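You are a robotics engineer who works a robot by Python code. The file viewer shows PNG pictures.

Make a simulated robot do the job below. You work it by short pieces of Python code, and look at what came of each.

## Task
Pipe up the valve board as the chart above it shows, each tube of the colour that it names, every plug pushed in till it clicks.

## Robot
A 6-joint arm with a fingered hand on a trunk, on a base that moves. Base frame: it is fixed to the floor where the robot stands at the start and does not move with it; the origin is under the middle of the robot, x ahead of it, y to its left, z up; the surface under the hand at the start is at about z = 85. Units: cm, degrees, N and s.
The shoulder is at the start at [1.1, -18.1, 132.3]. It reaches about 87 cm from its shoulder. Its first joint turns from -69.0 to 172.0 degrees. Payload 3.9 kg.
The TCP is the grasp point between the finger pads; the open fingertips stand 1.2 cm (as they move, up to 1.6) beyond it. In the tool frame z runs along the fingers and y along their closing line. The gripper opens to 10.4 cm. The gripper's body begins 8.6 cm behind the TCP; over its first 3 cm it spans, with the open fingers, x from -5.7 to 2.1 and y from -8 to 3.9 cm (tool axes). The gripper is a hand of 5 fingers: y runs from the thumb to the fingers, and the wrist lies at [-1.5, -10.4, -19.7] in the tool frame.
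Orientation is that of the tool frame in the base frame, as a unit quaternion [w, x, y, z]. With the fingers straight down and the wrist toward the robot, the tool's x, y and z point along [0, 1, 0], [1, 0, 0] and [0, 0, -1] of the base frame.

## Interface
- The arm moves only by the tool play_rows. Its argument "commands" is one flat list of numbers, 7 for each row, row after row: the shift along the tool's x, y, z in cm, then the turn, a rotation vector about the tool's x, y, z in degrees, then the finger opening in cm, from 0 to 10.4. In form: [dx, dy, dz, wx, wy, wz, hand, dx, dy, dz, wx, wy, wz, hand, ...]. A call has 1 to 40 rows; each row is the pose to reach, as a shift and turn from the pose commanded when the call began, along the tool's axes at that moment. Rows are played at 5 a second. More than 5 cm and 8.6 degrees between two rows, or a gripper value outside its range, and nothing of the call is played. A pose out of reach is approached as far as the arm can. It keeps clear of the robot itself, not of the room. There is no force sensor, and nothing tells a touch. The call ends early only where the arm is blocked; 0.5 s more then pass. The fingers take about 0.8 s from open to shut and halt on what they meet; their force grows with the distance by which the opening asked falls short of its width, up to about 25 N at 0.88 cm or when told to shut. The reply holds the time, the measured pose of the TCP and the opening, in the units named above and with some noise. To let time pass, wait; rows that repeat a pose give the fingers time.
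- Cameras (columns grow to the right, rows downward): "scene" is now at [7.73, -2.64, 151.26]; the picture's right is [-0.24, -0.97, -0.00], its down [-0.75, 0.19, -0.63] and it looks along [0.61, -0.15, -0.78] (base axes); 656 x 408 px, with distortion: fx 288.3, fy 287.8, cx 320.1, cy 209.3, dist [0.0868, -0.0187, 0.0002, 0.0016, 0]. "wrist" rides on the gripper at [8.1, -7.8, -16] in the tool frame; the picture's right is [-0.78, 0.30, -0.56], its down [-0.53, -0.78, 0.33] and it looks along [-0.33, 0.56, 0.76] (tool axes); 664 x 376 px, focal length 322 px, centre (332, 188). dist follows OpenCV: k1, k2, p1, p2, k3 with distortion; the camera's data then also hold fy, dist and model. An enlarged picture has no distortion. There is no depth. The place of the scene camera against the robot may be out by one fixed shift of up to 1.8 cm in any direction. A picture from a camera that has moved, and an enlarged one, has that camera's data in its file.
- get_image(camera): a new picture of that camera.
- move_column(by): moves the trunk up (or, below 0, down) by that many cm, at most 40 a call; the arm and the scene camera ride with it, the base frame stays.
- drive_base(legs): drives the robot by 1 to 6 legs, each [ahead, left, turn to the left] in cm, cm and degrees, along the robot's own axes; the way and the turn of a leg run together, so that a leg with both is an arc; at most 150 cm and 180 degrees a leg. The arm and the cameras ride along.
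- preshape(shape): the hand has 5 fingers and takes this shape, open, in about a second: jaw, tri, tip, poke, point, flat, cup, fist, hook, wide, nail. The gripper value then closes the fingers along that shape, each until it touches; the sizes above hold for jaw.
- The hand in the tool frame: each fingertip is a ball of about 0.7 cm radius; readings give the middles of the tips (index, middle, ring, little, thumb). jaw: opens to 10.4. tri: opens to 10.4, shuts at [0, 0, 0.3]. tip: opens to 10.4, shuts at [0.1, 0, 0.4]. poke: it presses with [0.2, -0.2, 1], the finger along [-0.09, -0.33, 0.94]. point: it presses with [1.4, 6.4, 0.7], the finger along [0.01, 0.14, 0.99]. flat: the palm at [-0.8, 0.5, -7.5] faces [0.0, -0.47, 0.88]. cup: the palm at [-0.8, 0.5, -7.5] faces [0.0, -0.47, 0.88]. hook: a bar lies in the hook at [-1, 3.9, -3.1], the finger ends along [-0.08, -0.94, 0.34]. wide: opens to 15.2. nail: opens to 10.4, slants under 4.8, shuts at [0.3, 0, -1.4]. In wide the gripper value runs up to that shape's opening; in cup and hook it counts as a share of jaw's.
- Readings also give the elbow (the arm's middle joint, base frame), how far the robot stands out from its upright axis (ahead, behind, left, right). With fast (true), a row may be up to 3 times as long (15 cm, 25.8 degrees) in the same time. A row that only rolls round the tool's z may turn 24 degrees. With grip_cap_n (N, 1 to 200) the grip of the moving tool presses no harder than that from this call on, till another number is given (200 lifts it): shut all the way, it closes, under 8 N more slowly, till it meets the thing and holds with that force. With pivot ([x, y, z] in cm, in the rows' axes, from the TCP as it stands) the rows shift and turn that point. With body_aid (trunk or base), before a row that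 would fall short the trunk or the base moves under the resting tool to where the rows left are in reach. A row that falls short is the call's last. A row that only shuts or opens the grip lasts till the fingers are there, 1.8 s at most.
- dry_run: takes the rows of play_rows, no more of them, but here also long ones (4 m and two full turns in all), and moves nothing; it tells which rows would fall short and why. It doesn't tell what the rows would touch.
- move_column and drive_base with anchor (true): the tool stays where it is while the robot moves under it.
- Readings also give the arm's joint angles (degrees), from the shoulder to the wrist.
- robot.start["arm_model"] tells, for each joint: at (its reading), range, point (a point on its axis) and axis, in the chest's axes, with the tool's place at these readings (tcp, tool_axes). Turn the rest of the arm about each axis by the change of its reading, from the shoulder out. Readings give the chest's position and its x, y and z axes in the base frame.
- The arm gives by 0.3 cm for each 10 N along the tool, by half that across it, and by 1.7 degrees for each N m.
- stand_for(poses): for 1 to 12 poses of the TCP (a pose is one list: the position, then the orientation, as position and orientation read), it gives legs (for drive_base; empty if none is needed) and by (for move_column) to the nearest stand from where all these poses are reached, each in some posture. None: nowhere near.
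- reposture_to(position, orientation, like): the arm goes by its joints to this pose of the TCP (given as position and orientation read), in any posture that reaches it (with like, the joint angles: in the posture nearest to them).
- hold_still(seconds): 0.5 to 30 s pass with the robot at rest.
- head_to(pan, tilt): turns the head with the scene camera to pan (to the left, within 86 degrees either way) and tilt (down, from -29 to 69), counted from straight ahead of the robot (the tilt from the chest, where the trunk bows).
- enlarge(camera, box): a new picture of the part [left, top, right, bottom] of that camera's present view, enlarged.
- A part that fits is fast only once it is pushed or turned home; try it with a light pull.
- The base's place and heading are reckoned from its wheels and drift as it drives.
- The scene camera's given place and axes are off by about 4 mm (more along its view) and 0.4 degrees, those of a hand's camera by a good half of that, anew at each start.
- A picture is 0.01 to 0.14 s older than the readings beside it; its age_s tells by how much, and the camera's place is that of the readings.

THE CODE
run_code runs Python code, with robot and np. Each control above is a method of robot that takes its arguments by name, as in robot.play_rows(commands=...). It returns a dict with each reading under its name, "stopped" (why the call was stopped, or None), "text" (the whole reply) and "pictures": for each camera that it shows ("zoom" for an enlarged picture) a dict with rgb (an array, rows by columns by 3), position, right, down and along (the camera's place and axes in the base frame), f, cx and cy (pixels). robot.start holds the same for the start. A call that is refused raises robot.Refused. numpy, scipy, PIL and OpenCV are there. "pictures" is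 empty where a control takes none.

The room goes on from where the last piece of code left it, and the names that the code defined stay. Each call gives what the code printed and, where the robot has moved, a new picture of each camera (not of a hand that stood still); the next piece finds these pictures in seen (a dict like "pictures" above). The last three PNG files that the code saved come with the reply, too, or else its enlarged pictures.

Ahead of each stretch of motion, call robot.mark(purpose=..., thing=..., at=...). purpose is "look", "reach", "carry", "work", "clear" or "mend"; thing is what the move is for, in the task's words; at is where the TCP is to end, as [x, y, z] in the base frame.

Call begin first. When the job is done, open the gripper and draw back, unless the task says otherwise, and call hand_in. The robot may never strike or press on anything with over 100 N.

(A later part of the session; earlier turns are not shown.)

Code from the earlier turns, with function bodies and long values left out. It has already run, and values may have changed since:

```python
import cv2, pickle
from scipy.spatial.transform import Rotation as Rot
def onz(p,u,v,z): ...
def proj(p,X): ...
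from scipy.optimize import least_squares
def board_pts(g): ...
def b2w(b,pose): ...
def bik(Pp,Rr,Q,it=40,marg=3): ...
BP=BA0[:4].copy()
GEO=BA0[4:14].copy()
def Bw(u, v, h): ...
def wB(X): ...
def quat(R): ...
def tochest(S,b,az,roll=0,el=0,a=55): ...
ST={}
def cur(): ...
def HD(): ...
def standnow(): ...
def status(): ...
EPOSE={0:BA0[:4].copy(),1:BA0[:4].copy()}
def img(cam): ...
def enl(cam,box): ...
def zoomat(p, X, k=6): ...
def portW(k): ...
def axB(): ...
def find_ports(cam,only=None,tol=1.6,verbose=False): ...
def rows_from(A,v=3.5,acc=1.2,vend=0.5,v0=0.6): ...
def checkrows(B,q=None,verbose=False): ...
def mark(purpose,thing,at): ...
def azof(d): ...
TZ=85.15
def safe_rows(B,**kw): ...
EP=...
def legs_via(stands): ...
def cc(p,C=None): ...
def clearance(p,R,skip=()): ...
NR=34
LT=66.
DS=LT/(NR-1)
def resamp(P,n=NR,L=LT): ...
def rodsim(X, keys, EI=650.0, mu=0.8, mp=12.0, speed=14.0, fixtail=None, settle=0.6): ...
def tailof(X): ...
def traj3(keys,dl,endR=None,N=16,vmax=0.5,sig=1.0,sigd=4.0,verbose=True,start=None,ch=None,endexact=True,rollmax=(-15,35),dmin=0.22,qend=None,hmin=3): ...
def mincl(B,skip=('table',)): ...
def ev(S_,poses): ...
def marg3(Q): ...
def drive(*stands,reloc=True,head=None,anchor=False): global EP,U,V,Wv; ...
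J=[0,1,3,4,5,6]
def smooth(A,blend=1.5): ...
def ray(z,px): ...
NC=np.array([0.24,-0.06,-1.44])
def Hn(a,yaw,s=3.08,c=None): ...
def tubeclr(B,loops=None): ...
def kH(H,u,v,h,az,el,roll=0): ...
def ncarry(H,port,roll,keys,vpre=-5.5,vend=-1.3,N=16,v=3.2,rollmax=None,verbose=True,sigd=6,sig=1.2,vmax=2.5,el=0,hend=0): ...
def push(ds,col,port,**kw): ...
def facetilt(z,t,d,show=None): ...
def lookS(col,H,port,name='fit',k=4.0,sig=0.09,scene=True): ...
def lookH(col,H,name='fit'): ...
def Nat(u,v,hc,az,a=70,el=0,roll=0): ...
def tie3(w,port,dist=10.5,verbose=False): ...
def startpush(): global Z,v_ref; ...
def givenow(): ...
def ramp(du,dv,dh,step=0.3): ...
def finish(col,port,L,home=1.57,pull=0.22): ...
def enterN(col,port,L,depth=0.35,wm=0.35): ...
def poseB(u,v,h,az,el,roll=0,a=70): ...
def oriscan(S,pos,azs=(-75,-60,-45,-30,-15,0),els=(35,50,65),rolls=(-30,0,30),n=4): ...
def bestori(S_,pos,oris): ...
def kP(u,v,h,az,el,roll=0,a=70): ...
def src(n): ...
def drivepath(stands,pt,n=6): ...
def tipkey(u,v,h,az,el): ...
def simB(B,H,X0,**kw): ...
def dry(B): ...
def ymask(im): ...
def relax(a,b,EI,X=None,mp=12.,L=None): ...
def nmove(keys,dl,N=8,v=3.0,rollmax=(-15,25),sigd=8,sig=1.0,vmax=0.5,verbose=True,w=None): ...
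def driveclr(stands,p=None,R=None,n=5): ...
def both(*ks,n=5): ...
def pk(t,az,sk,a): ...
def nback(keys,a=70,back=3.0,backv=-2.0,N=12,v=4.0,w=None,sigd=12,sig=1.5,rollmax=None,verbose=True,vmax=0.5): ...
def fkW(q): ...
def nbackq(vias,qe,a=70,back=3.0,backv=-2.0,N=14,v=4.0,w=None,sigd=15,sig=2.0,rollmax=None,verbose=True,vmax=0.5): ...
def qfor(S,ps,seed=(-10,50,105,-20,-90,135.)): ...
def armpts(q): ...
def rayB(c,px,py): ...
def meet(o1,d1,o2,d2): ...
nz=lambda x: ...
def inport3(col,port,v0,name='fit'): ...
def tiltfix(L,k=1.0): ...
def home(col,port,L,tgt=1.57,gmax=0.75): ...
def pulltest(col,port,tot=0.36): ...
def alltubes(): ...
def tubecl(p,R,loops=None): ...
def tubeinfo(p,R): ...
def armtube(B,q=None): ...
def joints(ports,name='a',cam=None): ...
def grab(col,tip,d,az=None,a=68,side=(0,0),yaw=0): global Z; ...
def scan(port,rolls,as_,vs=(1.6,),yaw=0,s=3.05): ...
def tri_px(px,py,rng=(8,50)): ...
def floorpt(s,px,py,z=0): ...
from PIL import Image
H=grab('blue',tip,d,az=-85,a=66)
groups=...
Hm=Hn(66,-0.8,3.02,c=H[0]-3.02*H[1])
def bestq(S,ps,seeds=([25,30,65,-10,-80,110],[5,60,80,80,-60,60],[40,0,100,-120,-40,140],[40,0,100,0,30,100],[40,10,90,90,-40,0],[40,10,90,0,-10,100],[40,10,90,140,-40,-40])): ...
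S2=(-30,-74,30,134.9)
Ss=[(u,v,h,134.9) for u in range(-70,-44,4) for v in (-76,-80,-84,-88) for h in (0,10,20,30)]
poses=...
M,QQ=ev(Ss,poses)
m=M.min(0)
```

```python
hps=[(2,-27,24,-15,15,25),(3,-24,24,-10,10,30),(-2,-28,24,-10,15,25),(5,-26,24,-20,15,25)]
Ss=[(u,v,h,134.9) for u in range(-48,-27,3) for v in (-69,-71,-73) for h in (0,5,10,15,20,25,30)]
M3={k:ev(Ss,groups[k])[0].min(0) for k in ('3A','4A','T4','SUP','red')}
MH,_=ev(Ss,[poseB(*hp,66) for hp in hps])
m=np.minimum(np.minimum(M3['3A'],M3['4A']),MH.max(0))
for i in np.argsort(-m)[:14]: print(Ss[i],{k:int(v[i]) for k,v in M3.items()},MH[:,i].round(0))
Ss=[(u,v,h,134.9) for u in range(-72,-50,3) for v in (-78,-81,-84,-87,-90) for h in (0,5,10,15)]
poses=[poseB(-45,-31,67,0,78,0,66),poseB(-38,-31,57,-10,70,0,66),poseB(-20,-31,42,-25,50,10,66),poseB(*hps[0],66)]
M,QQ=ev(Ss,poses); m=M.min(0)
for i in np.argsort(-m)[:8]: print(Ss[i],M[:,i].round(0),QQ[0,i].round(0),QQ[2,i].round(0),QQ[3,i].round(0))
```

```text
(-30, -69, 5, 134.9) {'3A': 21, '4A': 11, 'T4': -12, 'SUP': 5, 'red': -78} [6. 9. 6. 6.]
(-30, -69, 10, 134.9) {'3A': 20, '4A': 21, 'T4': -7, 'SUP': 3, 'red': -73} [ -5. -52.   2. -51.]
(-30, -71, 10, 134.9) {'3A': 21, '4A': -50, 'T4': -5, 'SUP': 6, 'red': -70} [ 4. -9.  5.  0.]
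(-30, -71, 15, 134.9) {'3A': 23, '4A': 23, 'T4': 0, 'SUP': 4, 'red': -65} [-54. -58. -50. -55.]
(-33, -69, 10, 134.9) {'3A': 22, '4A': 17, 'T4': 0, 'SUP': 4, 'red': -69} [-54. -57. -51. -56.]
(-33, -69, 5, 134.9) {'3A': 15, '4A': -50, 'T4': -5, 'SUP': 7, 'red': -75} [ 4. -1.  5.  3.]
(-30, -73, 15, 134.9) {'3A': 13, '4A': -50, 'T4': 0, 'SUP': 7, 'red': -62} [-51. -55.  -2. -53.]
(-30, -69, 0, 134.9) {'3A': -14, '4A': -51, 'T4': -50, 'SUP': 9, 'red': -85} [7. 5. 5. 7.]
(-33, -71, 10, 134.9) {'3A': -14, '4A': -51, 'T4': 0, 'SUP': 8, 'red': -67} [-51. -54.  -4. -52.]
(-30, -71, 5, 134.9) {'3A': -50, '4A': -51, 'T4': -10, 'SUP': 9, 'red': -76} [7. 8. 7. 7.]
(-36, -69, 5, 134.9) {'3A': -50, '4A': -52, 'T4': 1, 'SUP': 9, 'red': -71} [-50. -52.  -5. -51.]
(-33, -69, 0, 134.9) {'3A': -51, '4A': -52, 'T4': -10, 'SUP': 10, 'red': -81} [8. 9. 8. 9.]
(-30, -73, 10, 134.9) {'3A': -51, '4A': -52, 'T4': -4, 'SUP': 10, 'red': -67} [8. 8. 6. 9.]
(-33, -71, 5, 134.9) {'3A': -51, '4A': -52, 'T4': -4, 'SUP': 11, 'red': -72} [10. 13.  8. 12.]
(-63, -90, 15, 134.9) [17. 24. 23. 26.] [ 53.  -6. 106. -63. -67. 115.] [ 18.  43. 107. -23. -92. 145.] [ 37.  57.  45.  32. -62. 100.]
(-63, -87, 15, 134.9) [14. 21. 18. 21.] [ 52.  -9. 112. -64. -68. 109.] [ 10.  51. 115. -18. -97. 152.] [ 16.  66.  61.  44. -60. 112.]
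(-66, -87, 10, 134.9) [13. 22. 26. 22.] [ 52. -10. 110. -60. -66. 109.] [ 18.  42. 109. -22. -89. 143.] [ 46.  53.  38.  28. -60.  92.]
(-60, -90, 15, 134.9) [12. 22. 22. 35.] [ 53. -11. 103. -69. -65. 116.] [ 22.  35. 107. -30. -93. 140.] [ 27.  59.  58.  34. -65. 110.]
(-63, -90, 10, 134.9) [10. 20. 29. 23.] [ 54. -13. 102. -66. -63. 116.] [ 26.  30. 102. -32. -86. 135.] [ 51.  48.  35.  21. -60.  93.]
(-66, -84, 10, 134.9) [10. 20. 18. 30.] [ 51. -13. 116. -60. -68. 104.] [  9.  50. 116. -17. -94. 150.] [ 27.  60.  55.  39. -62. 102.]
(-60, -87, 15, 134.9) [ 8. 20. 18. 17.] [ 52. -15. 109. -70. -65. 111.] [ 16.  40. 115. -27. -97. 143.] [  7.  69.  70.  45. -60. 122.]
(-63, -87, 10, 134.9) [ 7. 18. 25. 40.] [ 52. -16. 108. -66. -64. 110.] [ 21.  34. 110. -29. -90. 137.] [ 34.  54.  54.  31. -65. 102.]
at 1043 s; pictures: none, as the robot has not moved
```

```python
keysL=[(-45,-31,67,120,80,0),(-40,-30,58,105,70,0),(-31,-27,49,80,52,0),(-19,-22,39,50,30,10),(-6,-16,29,15,12,25),(2.3,-8,20,0,0,40)]
for S in [(-30,-74,30,134.9),(-26,-76,34,134.9),(-22,-77,37,134.9),(-18,-78,40,134.9)]:
    print(S,{k:int(ev([S],groups[k])[0].min()) for k in ('3A','4A','T4','red','SUP')})
    for k in keysL:
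        m,q=bestq(S,poseB(*k,66)); print('   ',k,round(m),q.round(0).astype(int))
print(NR,DS,LT)
X0=np.c_[np.full(NR,-45.),np.full(NR,-31.),70-np.arange(NR)*DS]; X0[:,0]+=np.linspace(0,0.3,NR)
ks=[(*(np.array(k[:3])+3*np.array([-np.cos(np.radians(k[4]))*np.sin(np.radians(k[3])),np.cos(np.radians(k[4]))*np.cos(np.radians(k[3])),np.sin(np.radians(k[4]))])),k[3],k[4]) for k in keysL]+[(2.3,1.6,16.4,0,0)]
out=rodsim(X0,ks)
for X in out: print(tailof(X),X[::4].round(0).astype(int).tolist())
```

```text
(-30, -74, 30, 134.9) {'3A': 33, '4A': 31, 'T4': 17, 'red': -6, 'SUP': 12}
    (-45, -31, 67, 120, 80, 0) 11 [ 47  17 133  63 -69 105]
    (-40, -30, 58, 105, 70, 0) -51 [ -6 145 144 131  51  88]
    (-31, -27, 49, 80, 52, 0) -56 [  1  62 144  25 -56 128]
    (-19, -22, 39, 50, 30, 10) -57 [ -3  67 144  33 -95 141]
    (-6, -16, 29, 15, 12, 25) -59 [   6   55  127   37 -115  143]
    (2.3, -8, 20, 0, 0, 40) -51 [-14  83  93  72 -61 141]
(-26, -76, 34, 134.9) {'3A': 33, '4A': 33, 'T4': 15, 'red': 0, 'SUP': 12}
    (-45, -31, 67, 120, 80, 0) 15 [ 48  15 129  58 -69 102]
    (-40, -30, 58, 105, 70, 0) 3 [ 31  27 141  47 -66 105]
    (-31, -27, 49, 80, 52, 0) -55 [  1  65 144  16 -60 137]
    (-19, -22, 39, 50, 30, 10) -55 [-12  84 144  26 -78 154]
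    (-6, -16, 29, 15, 12, 25) -58 [-21  98 129  53 -74 172]
    (2.3, -8, 20, 0, 0, 40) -52 [-12  80  93  69 -64 145]
(-22, -77, 37, 134.9) {'3A': 32, '4A': 31, 'T4': 12, 'red': 4, 'SUP': 10}
    (-45, -31, 67, 120, 80, 0) 19 [ 50  10 125  53 -70  99]
    (-40, -30, 58, 105, 70, 0) 6 [ 34  18 138  41 -72  99]
    (-31, -27, 49, 80, 52, 0) -50 [-12  92 144  -1 -49 172]
    (-19, -22, 39, 50, 30, 10) -53 [ -9  79 144  26 -81 151]
    (-6, -16, 29, 15, 12, 25) -57 [ -8  79 131  52 -95 166]
    (2.3, -8, 20, 0, 0, 40) -52 [-10  77  95  65 -68 149]
(-18, -78, 40, 134.9) {'3A': 31, '4A': 29, 'T4': 10, 'red': 7, 'SUP': 9}
    (-45, -31, 67, 120, 80, 0) 24 [ 51   7 120  49 -70  95]
    (-40, -30, 58, 105, 70, 0) 10 [ 37  12 134  35 -74  95]
    (-31, -27, 49, 80, 52, 0) 0 [ 24  16 144  11 -88  94]
    (-19, -22, 39, 50, 30, 10) -15 [  0  62 144  19 -90 137]
    (-6, -16, 29, 15, 12, 25) -56 [ -9  80 130  51 -92 168]
    (2.3, -8, 20, 0, 0, 40) -52 [-11  79  96  65 -68 155]
34 2.0 66.0
[-44.4 -30.9   2.5 142.1] [[-45, -31, 70], [-44, -31, 62], [-44, -31, 54], [-44, -31, 45], [-44, -31, 37], [-44, -31, 29], [-44, -31, 21], [-44, -31, 13], [-44, -31, 5]]
[-44.1 -30.8   0.3 109.5] [[-41, -30, 61], [-38, -30, 53], [-36, -29, 46], [-35, -28, 38], [-34, -27, 30], [-33, -27, 22], [-34, -27, 14], [-38, -28, 7], [-43, -30, 2]]
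[-44.1 -30.8   0.3  99.1] [[-33, -27, 51], [-28, -27, 45], [-26, -28, 37], [-24, -28, 29], [-24, -28, 21], [-25, -28, 13], [-28, -28, 6], [-34, -29, 1], [-42, -30, 0]]
[-44.2 -30.8   0.3  98.7] [[-21, -20, 40], [-16, -24, 36], [-14, -27, 28], [-14, -28, 20], [-16, -28, 13], [-20, -28, 6], [-26, -29, 2], [-34, -29, 0], [-42, -30, 0]]
[-44.2 -30.8   0.3  98.7] [[-7, -13, 30], [-5, -20, 27], [-5, -25, 21], [-8, -27, 13], [-12, -28, 7], [-19, -29, 2], [-26, -29, 0], [-34, -29, 0], [-42, -30, 0]]
[-44.2 -30.8   0.3  98.3] [[2, -5, 20], [2, -13, 19], [-1, -18, 14], [-5, -22, 9], [-11, -25, 4], [-18, -27, 1], [-26, -29, 0], [-34, -29, 0], [-42, -30, 0]]
[-44.2 -30.7   0.3  96.7] [[2, 2, 16], [2, -6, 16], [-1, -12, 11], [-6, -17, 7], [-12, -21, 3], [-19, -25, 1], [-26, -28, 0], [-34, -30, 0], [-42, -30, 0]]
[-44.1 -30.7   0.3  96.5] [[2, 2, 16], [2, -6, 16], [-1, -12, 11], [-6, -17, 7], [-12, -21, 3], [-19, -25, 1], [-26, -28, 0], [-34, -29, 0], [-42, -30, 0]]
at 1043 s; pictures: none, as the robot has not moved
```

```python
import inspect
from contextlib import contextmanager
import copy
@contextmanager
def asif(S,q):
    old=copy.deepcopy({k:ST[k] for k in ('chest position','chest axes','position','orientation','joint angles')})
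    try:
        h=np.radians(S[2]+HD()); F=np.array([np.cos(h),np.sin(h),0]); Lf=np.array([-np.sin(h),np.cos(h),0]); b=Bw(S[0],S[1],0); b[2]=S[3]
        ST['chest position']=b-3*F; ST['chest axes']=[F,Lf,[0,0,1]]; ja=np.zeros(7); ja[J]=q; ST['joint angles']=ja
        p,R=fkW(q); ST['position']=p; ST['orientation']=quat(R); yield
    finally: ST.update(old)
S2=(-22,-77,37,134.9)
m,qH=bestq(S2,poseB(-45,-31,67,115,80,0,66)); print(m,qH)
Hc=Hn(70,-0.8,3.02,c=H[0]-3.02*H[1])
with asif(S2,qH):
    B,A=ncarry(Hc,'3A',44,[kH(Hc,-38,-30,52,100,55),kH(Hc,-27,-27,38,75,25,5),kH(Hc,-10,-17,28,30,8,25)],vpre=-4,vend=-1.1,hend=0.3,rollmax=(-15,50),vmax=3.5,sigd=15,sig=2,N=20)
    print(armtube(B)); print(tubeclr(B))
```

```text
16.95577323166735 [ 49.54   5.73 127.04  44.53 -73.8   99.04]
[-46. -32.  67.] az 123 el 84 roll 0 [ 50.   6. 127.  45. -74.  99.] det -0.62
[-44. -31.  60.] az 106 el 70 roll 5 [ 45.  22. 128.  60. -76.  98.] det -0.54
[-40. -30.  53.] az 98 el 56 roll 14 [ 39.  37. 128.  73. -79.  97.] det -0.47
[-36. -29.  47.] az 91 el 42 roll 25 [ 34.  49. 128.  83. -82.  98.] det -0.39
[-31. -28.  41.] az 83 el 28 roll 36 [ 27.  60. 126.  90. -86. 100.] det -0.33
[-25. -27.  36.] az 74 el 14 roll 46 [ 21.  68. 122.  93. -90. 103.] det -0.29
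[-19. -24.  32.] az 62 el 1 roll 50 [ 15.  74. 116.  93. -93. 109.] det -0.25
[-13. -20.  28.] az 47 el -8 roll 49 [  9.  78. 109.  90. -93. 115.] det -0.22
[ -8. -16.  24.] az 30 el -11 roll 45 [  3.  78. 101.  84. -90. 123.] det -0.22
[ -3. -11.  20.] az 14 el -8 roll 43 [ -1.  76.  94.  77. -81. 130.] det -0.25
[ 1. -7. 16.] az 0 el 0 roll 44 [ -5.  72.  86.  68. -69. 138.] det -0.31
30 {'margin': 15.9, 'maxstep': 6.7, 'arm_clear': 30.2, 'q': array([ 12.,  60.,  75.,  57., -78., 128.])} (1.1, 'port4B', 5) tubes 1.9
[28.1, 27.0, 26.0, 25.6, 25.8, 26.5, 27.6, 28.9, 30.2, 30.5, 29.7, 28.8, 27.9, 27.1, 26.3, 25.7, 25.1, 24.5, 23.9, 23.4, 23.1, 22.2, 20.1, 18.0, 15.8, 13.7, 12.0, 10.8, 10.3, 10.0]
[36.2, 35.5, 34.4, 32.1, 29.8, 27.8, 25.9, 24.3, 22.6, 20.8, 18.8, 17.3, 15.9, 13.6, 11.7, 10.4, 9.9, 9.6, 9.9, 10.5, 10.5, 8.9, 6.9, 5.2, 4.1, 3.7, 3.1, 2.4, 2.1, 1.9]
at 1043 s; pictures: none, as the robot has not moved
```

```python
pe,Re=fkW(qH); print(wB(pe+Re@NC),azof(Re@Hm[1]))
keys=[kH(Hm,31.5,17,10,-85,12),kH(Hm,27,18.5,28,-85,40),kH(Hm,23,20,47,-80,62),kH(Hm,22,28,62,-60,76),(pe,Re@Hm[1])]
A=traj3(keys,Hm[1],endR=Re,qend=qH,N=22,sigd=10,sig=1.5,rollmax=(-25,25),vmax=80,verbose=True,hmin=2)
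B=rows_from(smooth(A),v=3.2,vend=0.4,v0=0.7,acc=0.6); B[:,7]=0
print(len(B),checkrows(B),mincl(B),dry(B))
print([clearance(b[:3],Rot.from_quat(b[3:7]).as_matrix(),skip=('table',))[0][0] for b in B])
# tube simulation in a frame turned by 180 deg
T=lambda X:np.c_[-X[:,0],11.9-X[:,1],X[:,2]]
X0=resamp([(32.6,16.4),(28,16),(6,15.3),(-9,13.3),(-20,12.6),(-32,13.2)]); X0[:3,2]=2.6; X0[3:8,2]=np.linspace(2.4,0.4,5)
ks=[]
for b in B[1::2]:
    Rb=Rot.from_quat(b[3:7]).as_matrix(); dd=Rb@Hm[1]; x=wB(b[:3]+Rb@Hm[0]); ks.append((-x[0],11.9-x[1],x[2],(azof(dd)+180)%360,np.degrees(np.arcsin(dd[2]))))
out=rodsim(T(X0),ks,speed=16.,settle=2)
for X in out: print(T(X)[[0,8,16,24,33]].round(0).astype(int).tolist())
```

```text
[25.25 52.9  66.73] -7.3939937769103325
[30. 16.  1.] az -85 el 0 roll 0 [ 22.  16.  60. -23. -58. 100.] det -1.17
[29. 17.  9.] az -86 el 12 roll -7 [ 14.  16.  78. -32. -61. 109.] det -1.16
[28. 18. 17.] az -87 el 24 roll -12 [  8.  17.  93. -40. -62. 116.] det -0.99
[26. 18. 25.] az -87 el 35 roll -14 [  5.  18. 103. -46. -65. 123.] det -0.81
[25. 19. 33.] az -86 el 45 roll -14 [  6.  18. 111. -50. -67. 126.] det -0.68
[24. 20. 41.] az -84 el 55 roll -14 [ 10.  18. 117. -53. -68. 126.] det -0.57
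[23. 22. 48.] az -78 el 64 roll -12 [ 17.  15. 122. -53. -66. 122.] det -0.48
[23. 26. 55.] az -64 el 72 roll -9 [ 24.  10. 127. -47. -62. 116.] det -0.39
[25. 31. 60.] az -39 el 79 roll -7 [ 32.   4. 129. -34. -58. 109.] det -0.36
[28. 38. 63.] az -9 el 84 roll -4 [ 37.   1. 129. -11. -58. 103.] det -0.42
[28. 47. 66.] az 3 el 85 roll -2 [ 43.   2. 129.  17. -64. 100.] det -0.53
[26. 54. 67.] az -7 el 80 roll 0 [ 50.   6. 127.  45. -74.  99.] det -0.62
37 {'margin': 15.1, 'maxstep': 6.9, 'arm_clear': 18.6, 'q': array([ 50.,   6., 127.,  45., -74.,  99.])} (2.7, 'board', 6) ok
[2.7, 2.9, 3.2, 3.7, 4.2, 4.7, 5.2, 5.7, 6.1, 6.5, 6.3, 6.0, 6.4, 6.9, 7.4, 8.2, 9.2, 10.2, 11.4, 12.6, 13.9, 15.4, 16.9, 18.6, 20.4, 21.8, 22.6, 22.6, 22.6, 22.5, 22.5, 22.5, 22.5, 22.5, 22.5, 22.5, 22.5]
[[32, 16, 5], [17, 15, 2], [1, 14, 0], [-15, 13, 0], [-33, 13, 0]]
[[32, 17, 10], [17, 16, 5], [1, 14, 1], [-15, 13, 0], [-33, 13, 0]]
[[30, 18, 17], [16, 16, 9], [1, 15, 2], [-15, 13, 0], [-33, 13, 0]]
[[29, 18, 23], [15, 17, 13], [2, 16, 4], [-13, 14, 0], [-32, 13, 0]]
[[27, 19, 29], [15, 18, 18], [3, 17, 7], [-11, 15, 1], [-30, 13, 0]]
[[26, 20, 36], [15, 19, 23], [5, 17, 10], [-9, 15, 2], [-26, 13, 0]]
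[[24, 20, 42], [16, 19, 28], [7, 18, 14], [-5, 16, 4], [-23, 14, 0]]
[[23, 22, 48], [16, 21, 33], [9, 19, 19], [-2, 17, 7], [-19, 14, 0]]
[[23, 24, 54], [17, 23, 38], [11, 21, 23], [2, 19, 10], [-13, 15, 0]]
[[22, 27, 59], [18, 25, 43], [13, 23, 28], [6, 21, 13], [-6, 17, 0]]
[[24, 31, 63], [21, 29, 47], [17, 27, 31], [12, 24, 16], [3, 20, 0]]
[[25, 34, 65], [24, 32, 48], [21, 30, 32], [16, 27, 17], [10, 23, 0]]
[[27, 38, 66], [26, 36, 50], [24, 34, 33], [21, 31, 18], [16, 28, 0]]
[[27, 42, 67], [27, 40, 51], [25, 38, 35], [24, 35, 18], [22, 33, 0]]
[[27, 46, 68], [27, 44, 52], [27, 43, 35], [27, 41, 19], [27, 39, 1]]
[[27, 49, 69], [27, 48, 53], [27, 46, 36], [28, 45, 20], [28, 43, 2]]
[[26, 52, 70], [26, 50, 53], [27, 49, 37], [28, 47, 20], [28, 46, 2]]
[[26, 53, 70], [26, 51, 53], [26, 50, 37], [27, 49, 20], [28, 47, 2]]
[[26, 53, 70], [25, 52, 53], [25, 51, 37], [25, 51, 20], [25, 51, 2]]
at 1043 s; pictures: scene, wrist
```

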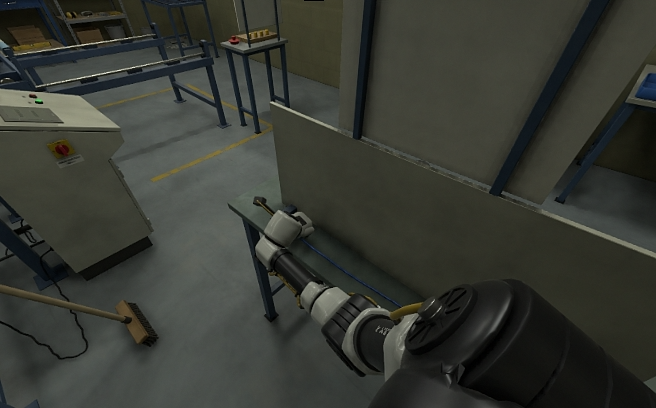

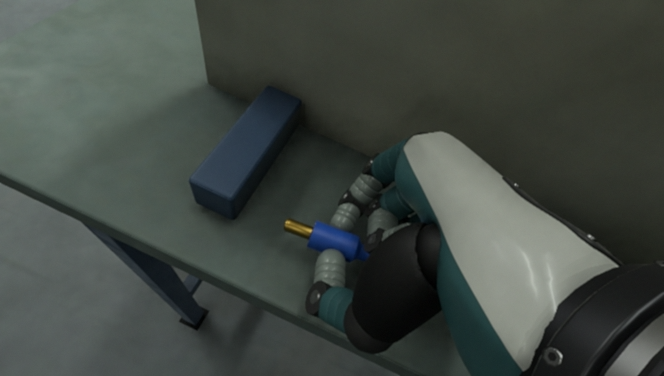

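```python
m,qH=bestq(S2,poseB(-45,-31,69,115,80,0,66)); print(m,qH)
pe,Re=fkW(qH)
keys=[kH(Hm,31.5,17,10,-85,14),kH(Hm,27,18.5,28,-85,42),kH(Hm,23,20,47,-80,64),kH(Hm,22,27,63,-60,77),(pe,Re@Hm[1])]
A=traj3(keys,Hm[1],endR=Re,qend=qH,N=22,sigd=10,sig=1.5,rollmax=(-25,25),vmax=80,verbose=False,hmin=2)
B=rows_from(smooth(A),v=3.2,vend=0.4,v0=0.7,acc=0.6); B[:,7]=0
ck=checkrows(B); print(len(B),ck,mincl(B),dry(B))
assert ck['margin']>8 and len(B)<=40
mark('carry','blue tube for 3A and CLAMP IN',pe); safe_rows(B,grip_cap_n=20); status()
H=lookH('blue',Hm)
```

```text
18.39059836896307 [ 53.1    5.49 125.61  44.23 -75.6  100.25]
37 {'margin': 15.1, 'maxstep': 6.8, 'arm_clear': 18.6, 'q': array([ 53.,   5., 126.,  44., -76., 100.])} (2.7, 'board', 6) ok
37 rows; err uvh [ 0.32 -0.19  0.17] ang 0.19 w 0.82 tcp [25.92 54.11 69.02]
t 1051.3 tcp B [25.92 54.11 69.02] q [ 53.6   4.8 125.   43.8 -76.   99.9] w 0.82 stand [-25.82  62.65 -89.53 134.91]
t 1051.3 s 2.95 a 68.9 yaw -6.0 pts 62 face 4.2 44 gap 2.44
at 1052 s; pictures: scene, wrist, fit.png
```

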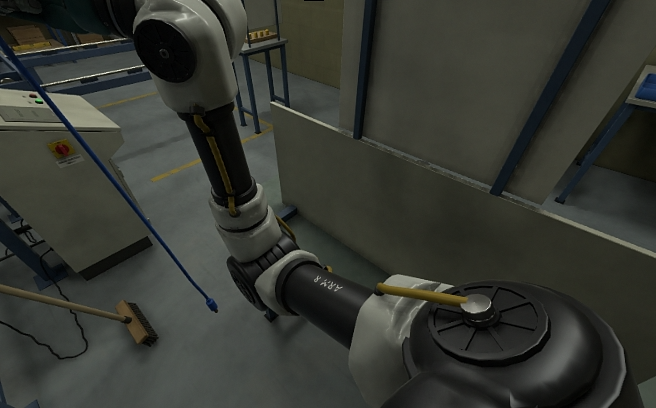

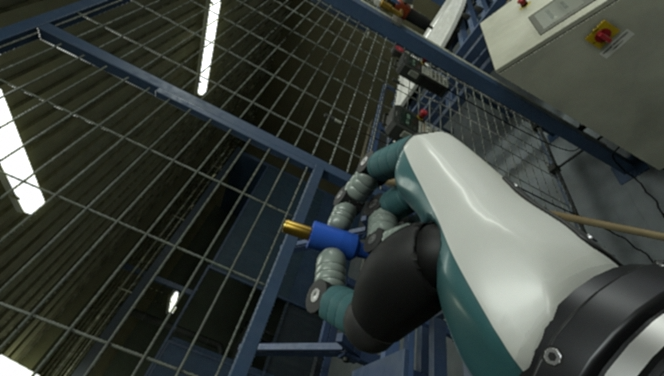

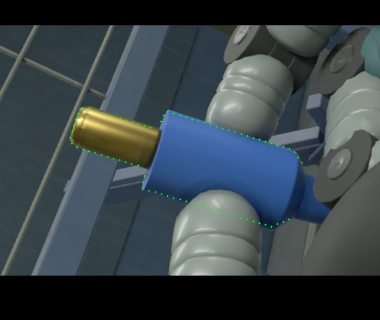

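```python
def tailpx(s):
    im=s['rgb'].astype(float); m=(im[...,2]>1.5*im[...,0]+15)&(im[...,2]>70); m[:200]=0; m[:,270:]=0; m[:,:150]=0; yy,xx=np.nonzero(m); i=yy>=yy.max()-3; return xx[i].mean(),yy.max()
for i in range(3):
    s=img('scene'); print(tailpx(s))
px=tailpx(s); o,dr=ray(cc(s),*px); p,R=cur(); G=p+R@NC
for h in (0,3,6,9): 
    X=onz(cc(s),px[0],px[1],TZ+h); print(h,wB(X),np.linalg.norm(X-G).round(1))
print(wB(G),ST['stands out'],wB(ST['elbow']))
st=[(-101,40,-45),(-90,-73,15),(-22,-78,37)]
print(legs_via(st))
P=drivepath(st,wB(G),6); PE=drivepath(st,wB(ST['elbow']),6)
for x,e in zip(P,PE):
    b=x[:2]; db=np.linalg.norm(np.maximum(np.maximum(np.array([-60,-39])-b,b-np.array([60,20.2])),0))
    print(x,'elbow',e[3:],'bench',round(db,1),'post',round(np.linalg.norm(b-[-26,112]),1))
```

```text
(np.float64(157.45454545454547), np.int64(303))
(np.float64(172.25), np.int64(302))
(np.float64(181.8), np.int64(300))
0 [34.3  50.34  0.  ] 69.5
3 [31.93 50.58  3.  ] 66.3
6 [29.56 50.82  6.  ] 63.1
9 [27.2  51.06  9.  ] 60.0
[25.37 52.78 68.92] [56.0, 32.5, 28.4, 29.8] [ 4.08 41.58 32.76]
[[-80.09051728878067, 8.37542910560471, 44.53144458366081], [-111.31983169922486, -41.75358449568947, 59.99999999999999], [-34.51484657464455, -59.28969233682982, 22.0]]
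[-39.2  63.1 -82.1  12.8  59.9] elbow [-6.9 46. ] bench 42.9 post 50.7
[-52.6  61.7 -74.7  -0.6  65.3] elbow [-18.3  49. ] bench 41.5 post 56.9
[-65.6  58.7 -67.3 -14.5  69. ] elbow [-30.   50.6] bench 38.9 post 66.4
[-78.2  54.  -59.8 -28.8  70.8] elbow [-41.8  50.5] bench 38.4 post 78.0
[-90.1  47.8 -52.4 -43.3  70.8] elbow [-53.5  49. ] bench 40.8 post 90.7
[-101.    40.   -45.   -57.6   68.9] elbow [-64.9  45.9] bench 45.5 post 104.0
[-107.6   21.3  -35.   -69.8   57.3] elbow [-73.1  33.5] bench 47.6 post 122.0
[-110.8    1.8  -25.   -79.9   43.8] elbow [-79.   19.7] bench 50.8 post 139.1
[-110.6  -18.   -15.   -87.5   28.7] elbow [-82.4   5.2] bench 50.6 post 155.1
[-107.   -37.4   -5.   -92.3   12.6] elbow [-83.2  -9.7] bench 47.0 post 169.9
[-100.1  -56.     5.   -94.3   -4.1] elbow [-81.4 -24.5] bench 43.6 post 183.6
[-90.  -73.   15.  -93.3 -21. ] elbow [-77.1 -38.8] bench 45.3 post 195.8
[-78.9 -75.6  18.7 -85.5 -23.9] elbow [-68.2 -40.7] bench 41.2 post 194.9
[-67.6 -77.6  22.3 -77.5 -26.4] elbow [-59.2 -42. ] bench 39.3 post 194.1
[-56.2 -78.8  26.  -69.4 -28.3] elbow [-50.1 -42.7] bench 39.8 post 193.2
[-44.8 -79.2  29.7 -61.2 -29.7] elbow [-41.  -42.9] bench 40.2 post 192.1
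[-33.4 -79.   33.3 -52.9 -30.6] elbow [-31.9 -42.4] bench 40.0 post 191.1
[-22.  -78.   37.  -44.5 -31. ] elbow [-22.9 -41.4] bench 39.0 post 190.0
at 1056 s; pictures: none, as the robot has not moved
```

```python
mark('carry','blue tube for 3A and CLAMP IN',Bw(-44.5,-31,69))
drive(*st,reloc=False,head=(-22,47)); status()
H=lookH('blue',Hm)
w=img('scene'); Image.fromarray(w['rgb']).resize((1312,816),Image.LANCZOS).save('/tmp/s.png')
```

```text
stand [-25.17 -78.26  33.57 134.88]
t 1073.0 tcp B [-47.18 -30.82  69.06] q [ 53.6   4.9 124.9  43.9 -75.9  99.9] w 0.89 stand [-25.17 -78.26  33.57 134.88]
t 1073.0 s 3.04 a 63.3 yaw -2.4 pts 48 face -1.9 57 gap 2.47
at 1074 s; pictures: scene, wrist, fit.png, s.png
```

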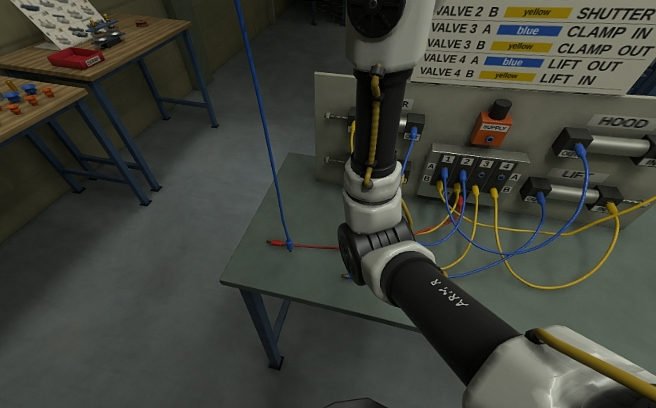

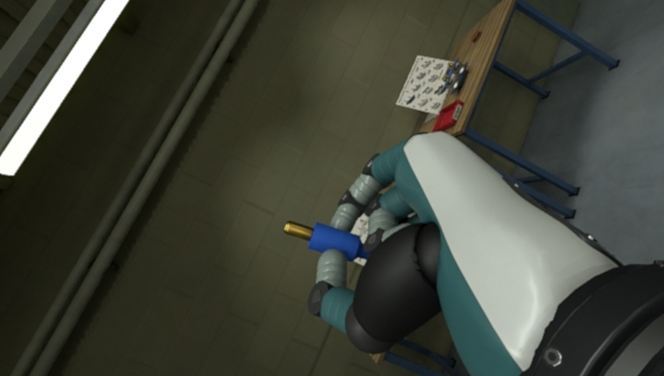

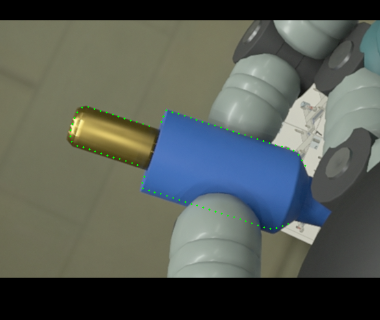

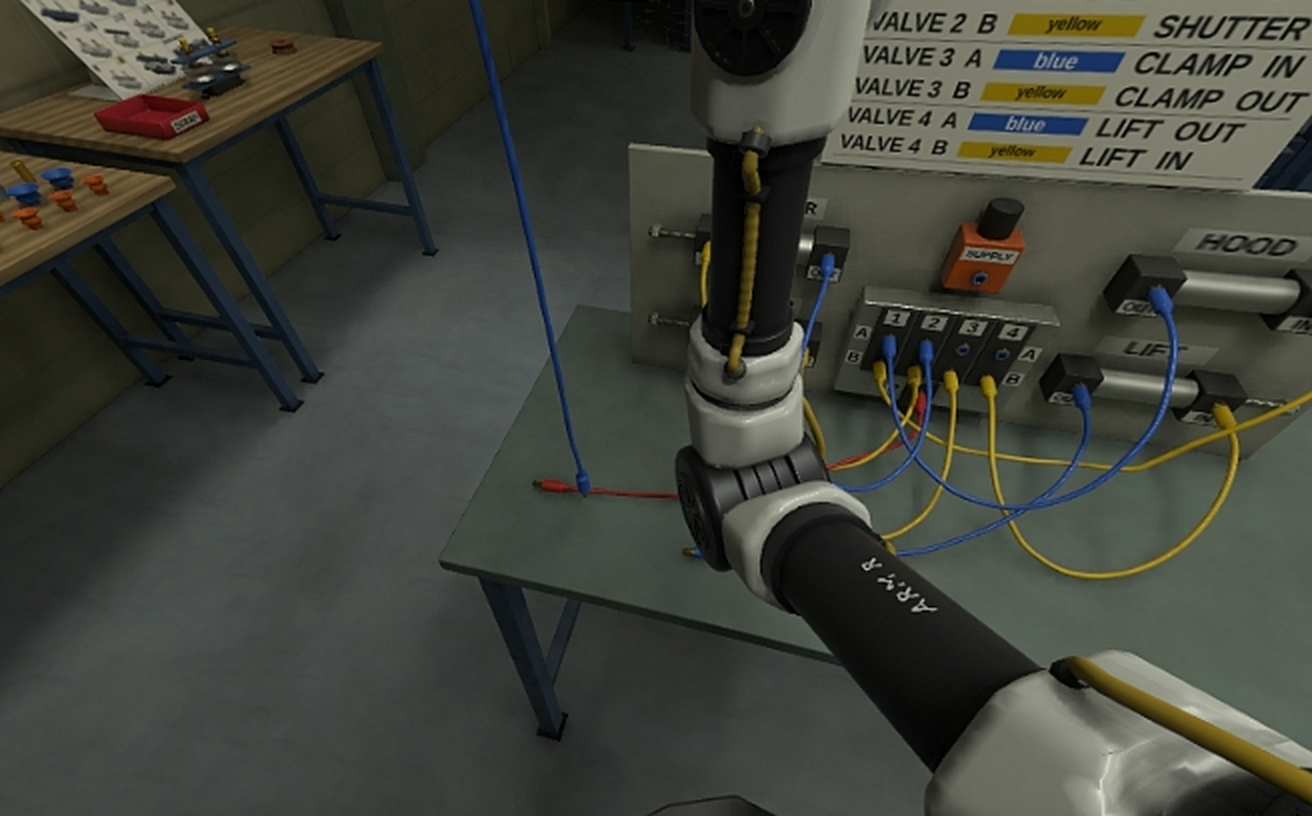

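```python
c=cc(w)
obs=[('3A',(963,349)),('4A',(1002.5,353)),('SUP',(979,277))]
for k,px in obs:
    print(k,proj(c,portW(k))*2,px, wB(onz(c,px[0]/2,px[1]/2,portW(k)[2])))
for nm,px in [('front left',(441,562)),('back left',(578,306)),('front edge',(830,655)),('red tip',(534,484)),('T4 tip',(683,551)),('board left',(632,362)),('board right',(1247,458))]:
    print(nm,wB(onz(c,px[0]/2,px[1]/2,TZ)))
```

```text
3A [962.   347.67] (963, 349) [ 2.38 -0.26 16.4 ]
4A [1000.45  351.86] (1002.5, 353) [ 7.09 -0.2  16.4 ]
SUP [978.37 276.9 ] (979, 277) [ 0.07  0.   27.07]
front left [-60.49 -36.67   0.  ]
back left [-58.61  20.56   0.  ]
front edge [-11.41 -38.4    0.  ]
red tip [-52.86 -22.4    0.  ]
T4 tip [-29.89 -28.82   0.  ]
board left [-44.65   6.6    0.  ]
board right [45.18  3.38  0.  ]
at 1074 s; pictures: none, as the robot has not moved
```

```python
BP[3]-=np.radians(2.0); U,V,Wv=axB()
ob=find_ports('scene',only=['3A','4A','SUP'],tol=1.5); print([(k,np.round(px,1)) for z,k,px in ob])
def f(x):
    pose=BP+[x[0],x[1],0,0]; D=board_pts(GEO); r=[]
    for z,k,px in ob:
        c=cc(z); X=b2w(D[k],pose); r+=list((proj(c,X)-px)*((X-c['position'])@c['along'])/c['f'])
    return r
s=least_squares(f,np.zeros(2)); print(s.x,s.fun.round(2)); BP[:2]+=s.x; EPOSE[EP]=BP.copy(); U,V,Wv=axB()
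c=cc(w)
for nm,px in [('front left',(441,562)),('back left',(578,306)),('front edge',(830,655)),('red tip',(534,484)),('T4 tip',(683,551)),('board left',(632,362)),('board right',(1247,458))]:
    print(nm,wB(onz(c,px[0]/2,px[1]/2,TZ)))
ims=[]
for k in ['SHUT_OUT','HOOD_OUT','LIFT_OUT','LIFT_IN']:
    z=zoomat(w,portW(k),6); im=z['rgb'].copy()
    for v_ in (0,-2.9):
        x=proj(cc(z),portW(k)+v_*V); cv2.circle(im,(int(x[0]),int(x[1])),4,(255,0,255),-1)
    ims.append(im)
Image.fromarray(np.vstack([np.hstack(ims[:2]),np.hstack(ims[2:])])).save('/tmp/a.png'); status()
```

```text
[('3A', array([336.7, 214.5])), ('4A', array([447.2, 230.9])), ('SUP', array([334.5, 215.7]))]
[-0.46 -0.1 ] [-0.    0.   -0.   -0.01  0.    0.02]
front left [-59.2  -38.28   0.  ]
back left [-59.33  18.98   0.  ]
front edge [-10.09 -38.3    0.  ]
red tip [-52.07 -23.76   0.  ]
T4 tip [-28.9  -29.37   0.  ]
board left [-44.89   5.51   0.  ]
board right [45.    5.43  0.  ]
t 1073.0 tcp B [-46.12 -31.98  69.06] q [ 53.6   4.9 124.9  43.9 -75.9  99.9] w 0.89 stand [-22.45 -78.62  35.57 134.88]
at 1078 s; pictures: a.png
```

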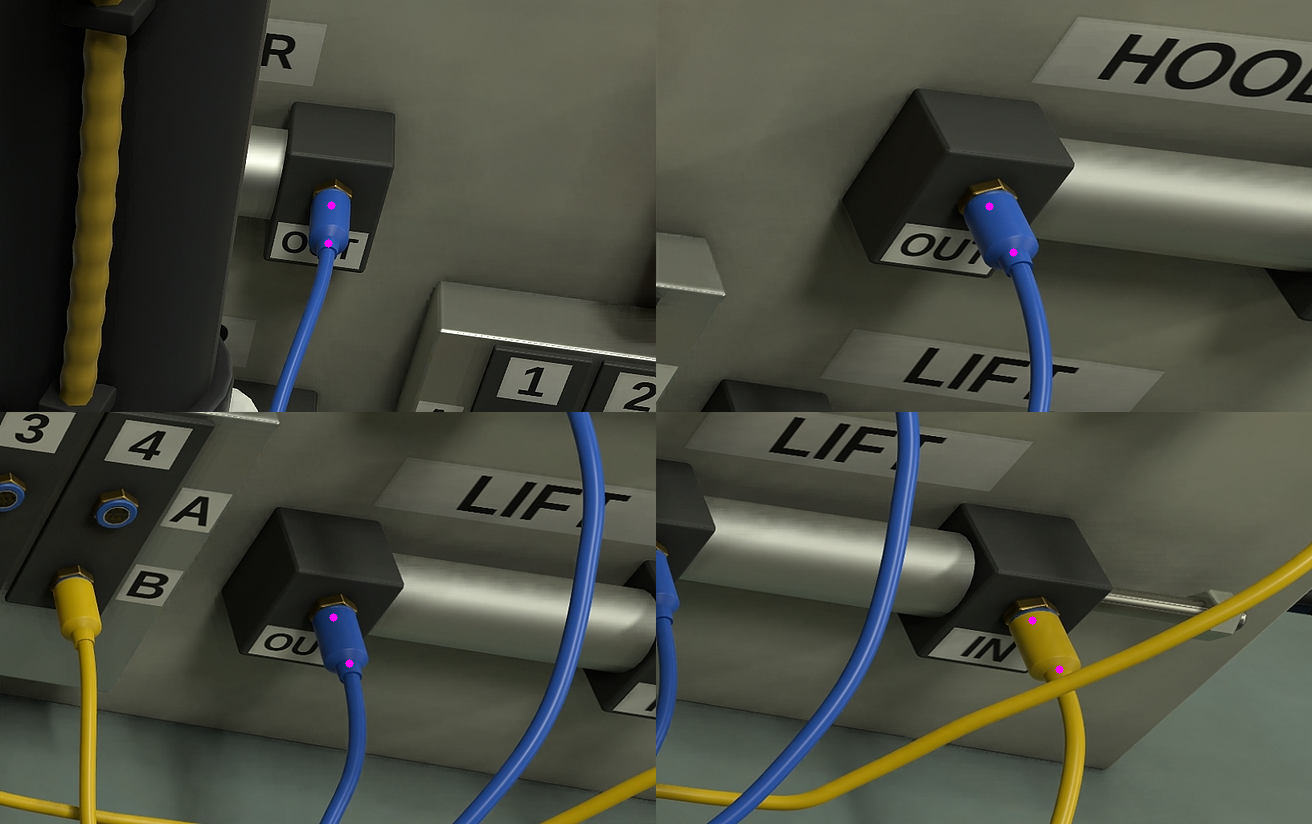

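```python
w=img('scene'); c=cc(w)
for px in [(600,492),(640,495),(678,496),(835,467),(880,452),(900,553),(960,540),(1020,512)]: print(px,wB(onz(c,px[0]/2,px[1]/2,TZ+0.3)))
z=enl('scene',[250,215,340,271]); Image.fromarray(z['rgb']).save('/tmp/a.png')
im=z['rgb'].astype(float); m=(im[...,2]>1.6*im[...,0]+20)&(im[...,2]>80); yy,xx=np.nonzero(m); i=yy>=yy.max()-5; print(xx[i].mean(),yy.max())
p,R=cur(); G=p+R@NC
for h in (6,8,10): X=onz(cc(z),xx[i].mean(),yy.max(),TZ+h); print(h,wB(X),np.linalg.norm(X-G).round(1))
print(wB(G)); S=standnow(); print({k:int(ev([S],groups[k])[0].min()) for k in groups})
scan('3A',(36,40,44,48,52),(64,68,72),vs=(-1,1.6))
```

```text
(600, 492) [-42.24 -23.07   0.3 ]
(640, 495) [-36.53 -22.22   0.3 ]
(678, 496) [-31.23 -21.09   0.3 ]
(835, 467) [ -9.9 -10.4   0.3]
(880, 452) [-3.55 -5.88  0.3 ]
(900, 553) [ -1.72 -22.86   0.3 ]
(960, 540) [  5.76 -18.91   0.3 ]
(1020, 512) [ 13.8  -12.34   0.3 ]
250.89583333333334 262
6 [-44.24 -29.27   6.  ] 63.0
8 [-43.61 -30.54   8.  ] 61.0
10 [-42.97 -31.81  10.  ] 59.0
[-44.76 -31.45  68.94]
{'3A': 31, '4A': 20, 'CL': -92, 'T4': 13, 'B4': -7, 'red': 6, 'SUP': 9}
3A 64 36:1.0rt4A/5 40:1.0rt4B/5 44:0.9rt4B/5 48:0.8rt4B/5 52:0.8rt4B/5
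3A 68 36:0.8pply/cam 40:1.1rt4A/5 44:0.9rt4B/5 48:0.8rt4B/5 52:0.8rt4B/5
3A 72 36:0.6pply/cam 40:1.0rt4A/5 44:0.9rt4B/5 48:0.8rt4B/5 52:0.8rt4B/5
at 1078 s; pictures: a.png
```

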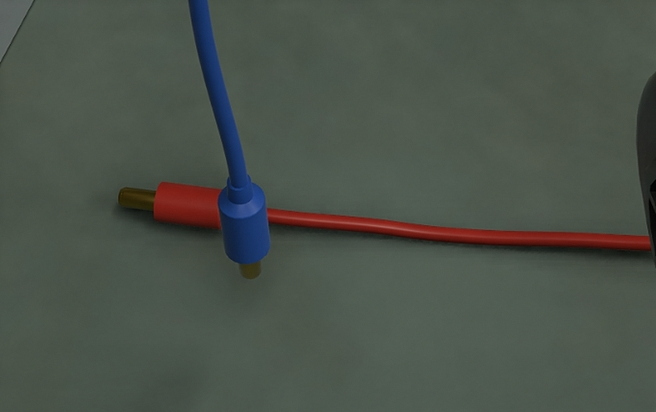

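```python
H=lookH('blue',Hm)
Hm=Hn(68,-1.5,3.02,c=H[0]-3.02*H[1])
B,A=ncarry(Hm,'3A',43,[kH(Hm,-42.5,-28,64,112,76),kH(Hm,-37,-27,53,100,60),kH(Hm,-26,-25,40,75,35,10),kH(Hm,-9,-16,27,30,12,30)],vpre=-4,vend=-1.1,hend=0.3,rollmax=(-15,48),vmax=3.5,sigd=10,sig=1.5,N=20)
print(dry(B)); print(tubeclr(B)); print([clearance(b[:3],Rot.from_quat(b[3:7]).as_matrix(),skip=('table','port3A'))[0] for b in B[-8:]])
p,R=cur(); t0=wB(p+R@Hm[0]); X0=np.linspace(t0,[-43.8,-30,t0[2]-66],NR)
out=simB(B,Hm,X0)
for X in out[::2]+[out[-1]]: print(tailof(X),X[::4].round(0).astype(int).tolist())
```

```text
t 1073.0 s 3.04 a 63.2 yaw -2.5 pts 48 face -1.9 56 gap 2.47
[-46. -32.  69.] az 122 el 82 roll 0 [ 53.   6. 125.  44. -75. 100.] det -0.66
[-43. -29.  62.] az 110 el 74 roll 3 [ 46.  21. 125.  58. -70.  98.] det -0.6
[-40. -28.  56.] az 101 el 64 roll 9 [ 39.  37. 124.  72. -68.  95.] det -0.5
[-36. -27.  49.] az 92 el 52 roll 18 [ 32.  51. 123.  84. -68.  93.] det -0.41
[-31. -26.  43.] az 84 el 38 roll 30 [ 26.  64. 121.  92. -71.  93.] det -0.33
[-25. -25.  38.] az 76 el 24 roll 42 [ 19.  72. 118.  96. -76.  95.] det -0.27
[-20. -22.  33.] az 64 el 10 roll 48 [ 14.  77. 113.  95. -81. 101.] det -0.23
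[-14. -19.  28.] az 50 el -1 roll 49 [  9.  78. 107.  89. -85. 109.] det -0.22
[ -8. -16.  24.] az 34 el -7 roll 45 [  5.  76. 100.  81. -86. 118.] det -0.24
[ -3. -11.  20.] az 17 el -5 roll 43 [  4.  71.  92.  70. -83. 126.] det -0.35
[ 1. -7. 16.] az 0 el 0 roll 43 [  7.  63.  82.  58. -77. 134.] det -0.5
31 {'margin': 19.0, 'maxstep': 6.3, 'arm_clear': 30.5, 'q': array([ 20.,  55.,  70.,  49., -81., 125.])} (1.2, 'port4B', 5) tubes 2.0
ok
[38.1, 36.8, 34.9, 33.1, 30.6, 28.3, 26.2, 24.4, 22.7, 21.2, 19.7, 18.1, 16.8, 14.4, 12.2, 10.5, 9.4, 8.9, 8.9, 9.7, 10.5, 9.5, 7.9, 6.1, 4.9, 4.0, 3.9, 3.1, 2.5, 2.1, 2.0]
[(5.8, 'knob', 'cam'), (4.9, 'knob', 'cam'), (5.0, 'knob', 'cam'), (4.5, 'port2A', 0), (3.4, 'port2A', 0), (2.2, 'port4B', 5), (1.4, 'port4B', 5), (1.2, 'port4B', 5)]
[-44.3 -30.6   2.2 127.9] [[-45, -30, 69], [-43, -30, 61], [-43, -30, 53], [-43, -30, 45], [-43, -30, 37], [-44, -30, 29], [-44, -30, 20], [-44, -30, 12], [-44, -31, 4]]
[-44.1 -30.4   0.3 122.5] [[-40, -27, 59], [-37, -27, 52], [-35, -26, 44], [-34, -25, 36], [-32, -24, 28], [-32, -23, 20], [-33, -24, 12], [-37, -26, 5], [-43, -29, 1]]
[-44.1 -30.4   0.3 108.4] [[-34, -26, 48], [-29, -26, 43], [-26, -25, 35], [-24, -25, 27], [-23, -25, 19], [-24, -25, 11], [-28, -25, 4], [-35, -27, 1], [-42, -30, 0]]
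[-44.1 -30.3   0.3 108.2] [[-27, -23, 39], [-20, -25, 35], [-16, -26, 28], [-15, -26, 20], [-16, -25, 12], [-20, -25, 6], [-27, -26, 1], [-35, -27, 0], [-42, -30, 0]]
[-44.1 -30.3   0.3 108.2] [[-18, -19, 32], [-12, -23, 30], [-9, -25, 23], [-10, -26, 15], [-13, -26, 8], [-19, -26, 3], [-27, -26, 1], [-35, -27, 0], [-42, -30, 0]]
[-44.1 -30.3   0.3 108.2] [[-9, -13, 25], [-5, -20, 25], [-4, -24, 19], [-7, -26, 11], [-12, -27, 5], [-19, -26, 1], [-27, -26, 0], [-35, -27, 0], [-42, -30, 0]]
[-44.1 -30.3   0.3 108.2] [[-1, -7, 19], [0, -15, 19], [-1, -20, 14], [-5, -24, 8], [-11, -25, 3], [-19, -26, 1], [-27, -26, 0], [-35, -27, 0], [-42, -30, 0]]
[-44.2 -30.3   0.3 106.2] [[2, -2, 16], [2, -10, 16], [-1, -16, 11], [-5, -20, 6], [-11, -23, 2], [-19, -25, 0], [-27, -26, 0], [-35, -28, 0], [-42, -30, 0]]
[-44.2 -30.2   0.3 105.5] [[2, -2, 16], [2, -10, 16], [-1, -16, 11], [-5, -20, 6], [-11, -23, 2], [-19, -25, 0], [-27, -26, 0], [-34, -28, 0], [-42, -30, 0]]
at 1078 s; pictures: scene, wrist, fit.png
```

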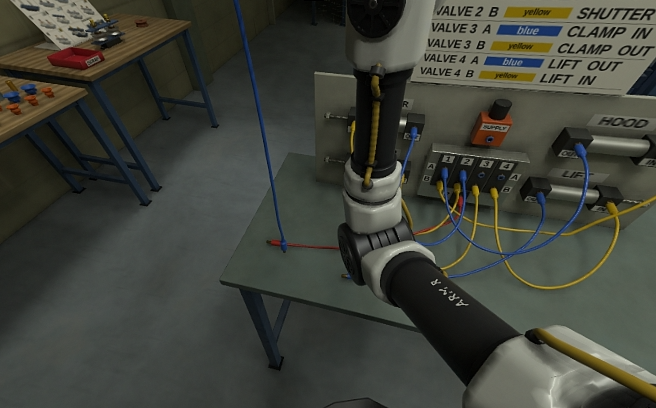

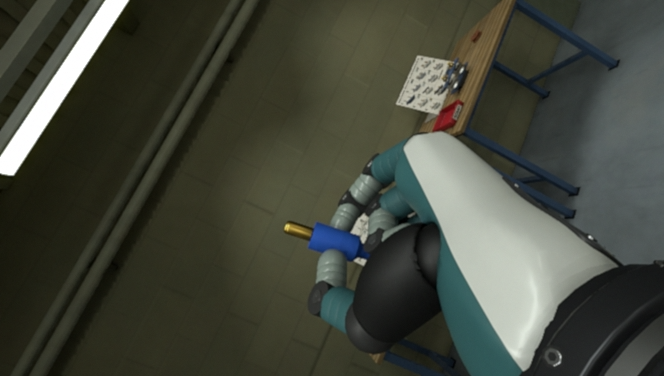

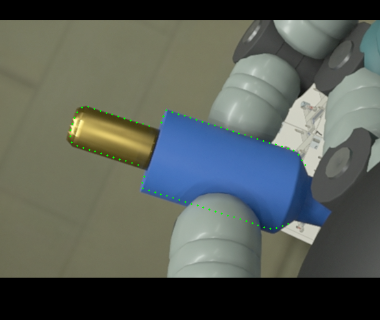

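```python
Hm=Hn(67,-1.5,3.02,c=H[0]-3.02*H[1])
B,A=ncarry(Hm,'3A',43,[kH(Hm,-43,-26,65,112,77),kH(Hm,-37,-25.5,53,100,60),kH(Hm,-26,-24,40,75,35,10),kH(Hm,-9,-16,27,30,12,30)],vpre=-4,vend=-1.3,hend=0.3,rollmax=(-15,48),vmax=3.5,sigd=10,sig=1.0,N=20,verbose=False)
B=rows_from(A,v=3.2,vend=0.3,v0=0.7,acc=0.3); B[:,7]=0
ck=checkrows(B); print(len(B),ck,mincl(B,skip=('table','port3A')),min(tubeclr(B)),dry(B))
assert ck['margin']>8
mark('carry','blue tube to valve 3 A',B[-1,:3]); safe_rows(B,grip_cap_n=20); status()
L=lookS('blue',Hm,'3A')
```

```text
31 {'margin': 19.5, 'maxstep': 6.1, 'arm_clear': 30.8, 'q': array([ 18.,  56.,  72.,  49., -80., 127.])} (1.2, 'port4B', 5) tubes 2.0
38 {'margin': 19.3, 'maxstep': 5.6, 'arm_clear': 30.8, 'q': array([ 18.,  56.,  72.,  49., -80., 127.])} (1.2, 'port4B', 5) 2.0 ok
38 rows; err uvh [0.07 0.21 0.06] ang 0.19 w 0.84 tcp [ 1.46 -3.8  15.56]
t 1085.8 tcp B [ 1.46 -3.8  15.56] q [ 18.   56.1  73.2  49.5 -80.9 127.6] w 0.84 stand [-22.45 -78.62  35.57 134.83]
t 1085.8 s 3.08 a 75.8 yaw -7.0 pts [66, 28] REL [ 0.08 -0.94  0.68] az -1.9 el 10.0 gap 2.52 
   mono [ 0.04 -0.94  0.58] face 10.6 73 (sil 12.2 ) axoff [ 0.03  0.08 -0.1 ] off [ 0.01 -0.02 -0.05] [('3A', 0.79, 0.2), ('4A', 0.69, 0.2)]
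at 1086 s; pictures: scene, wrist, fit.png
```

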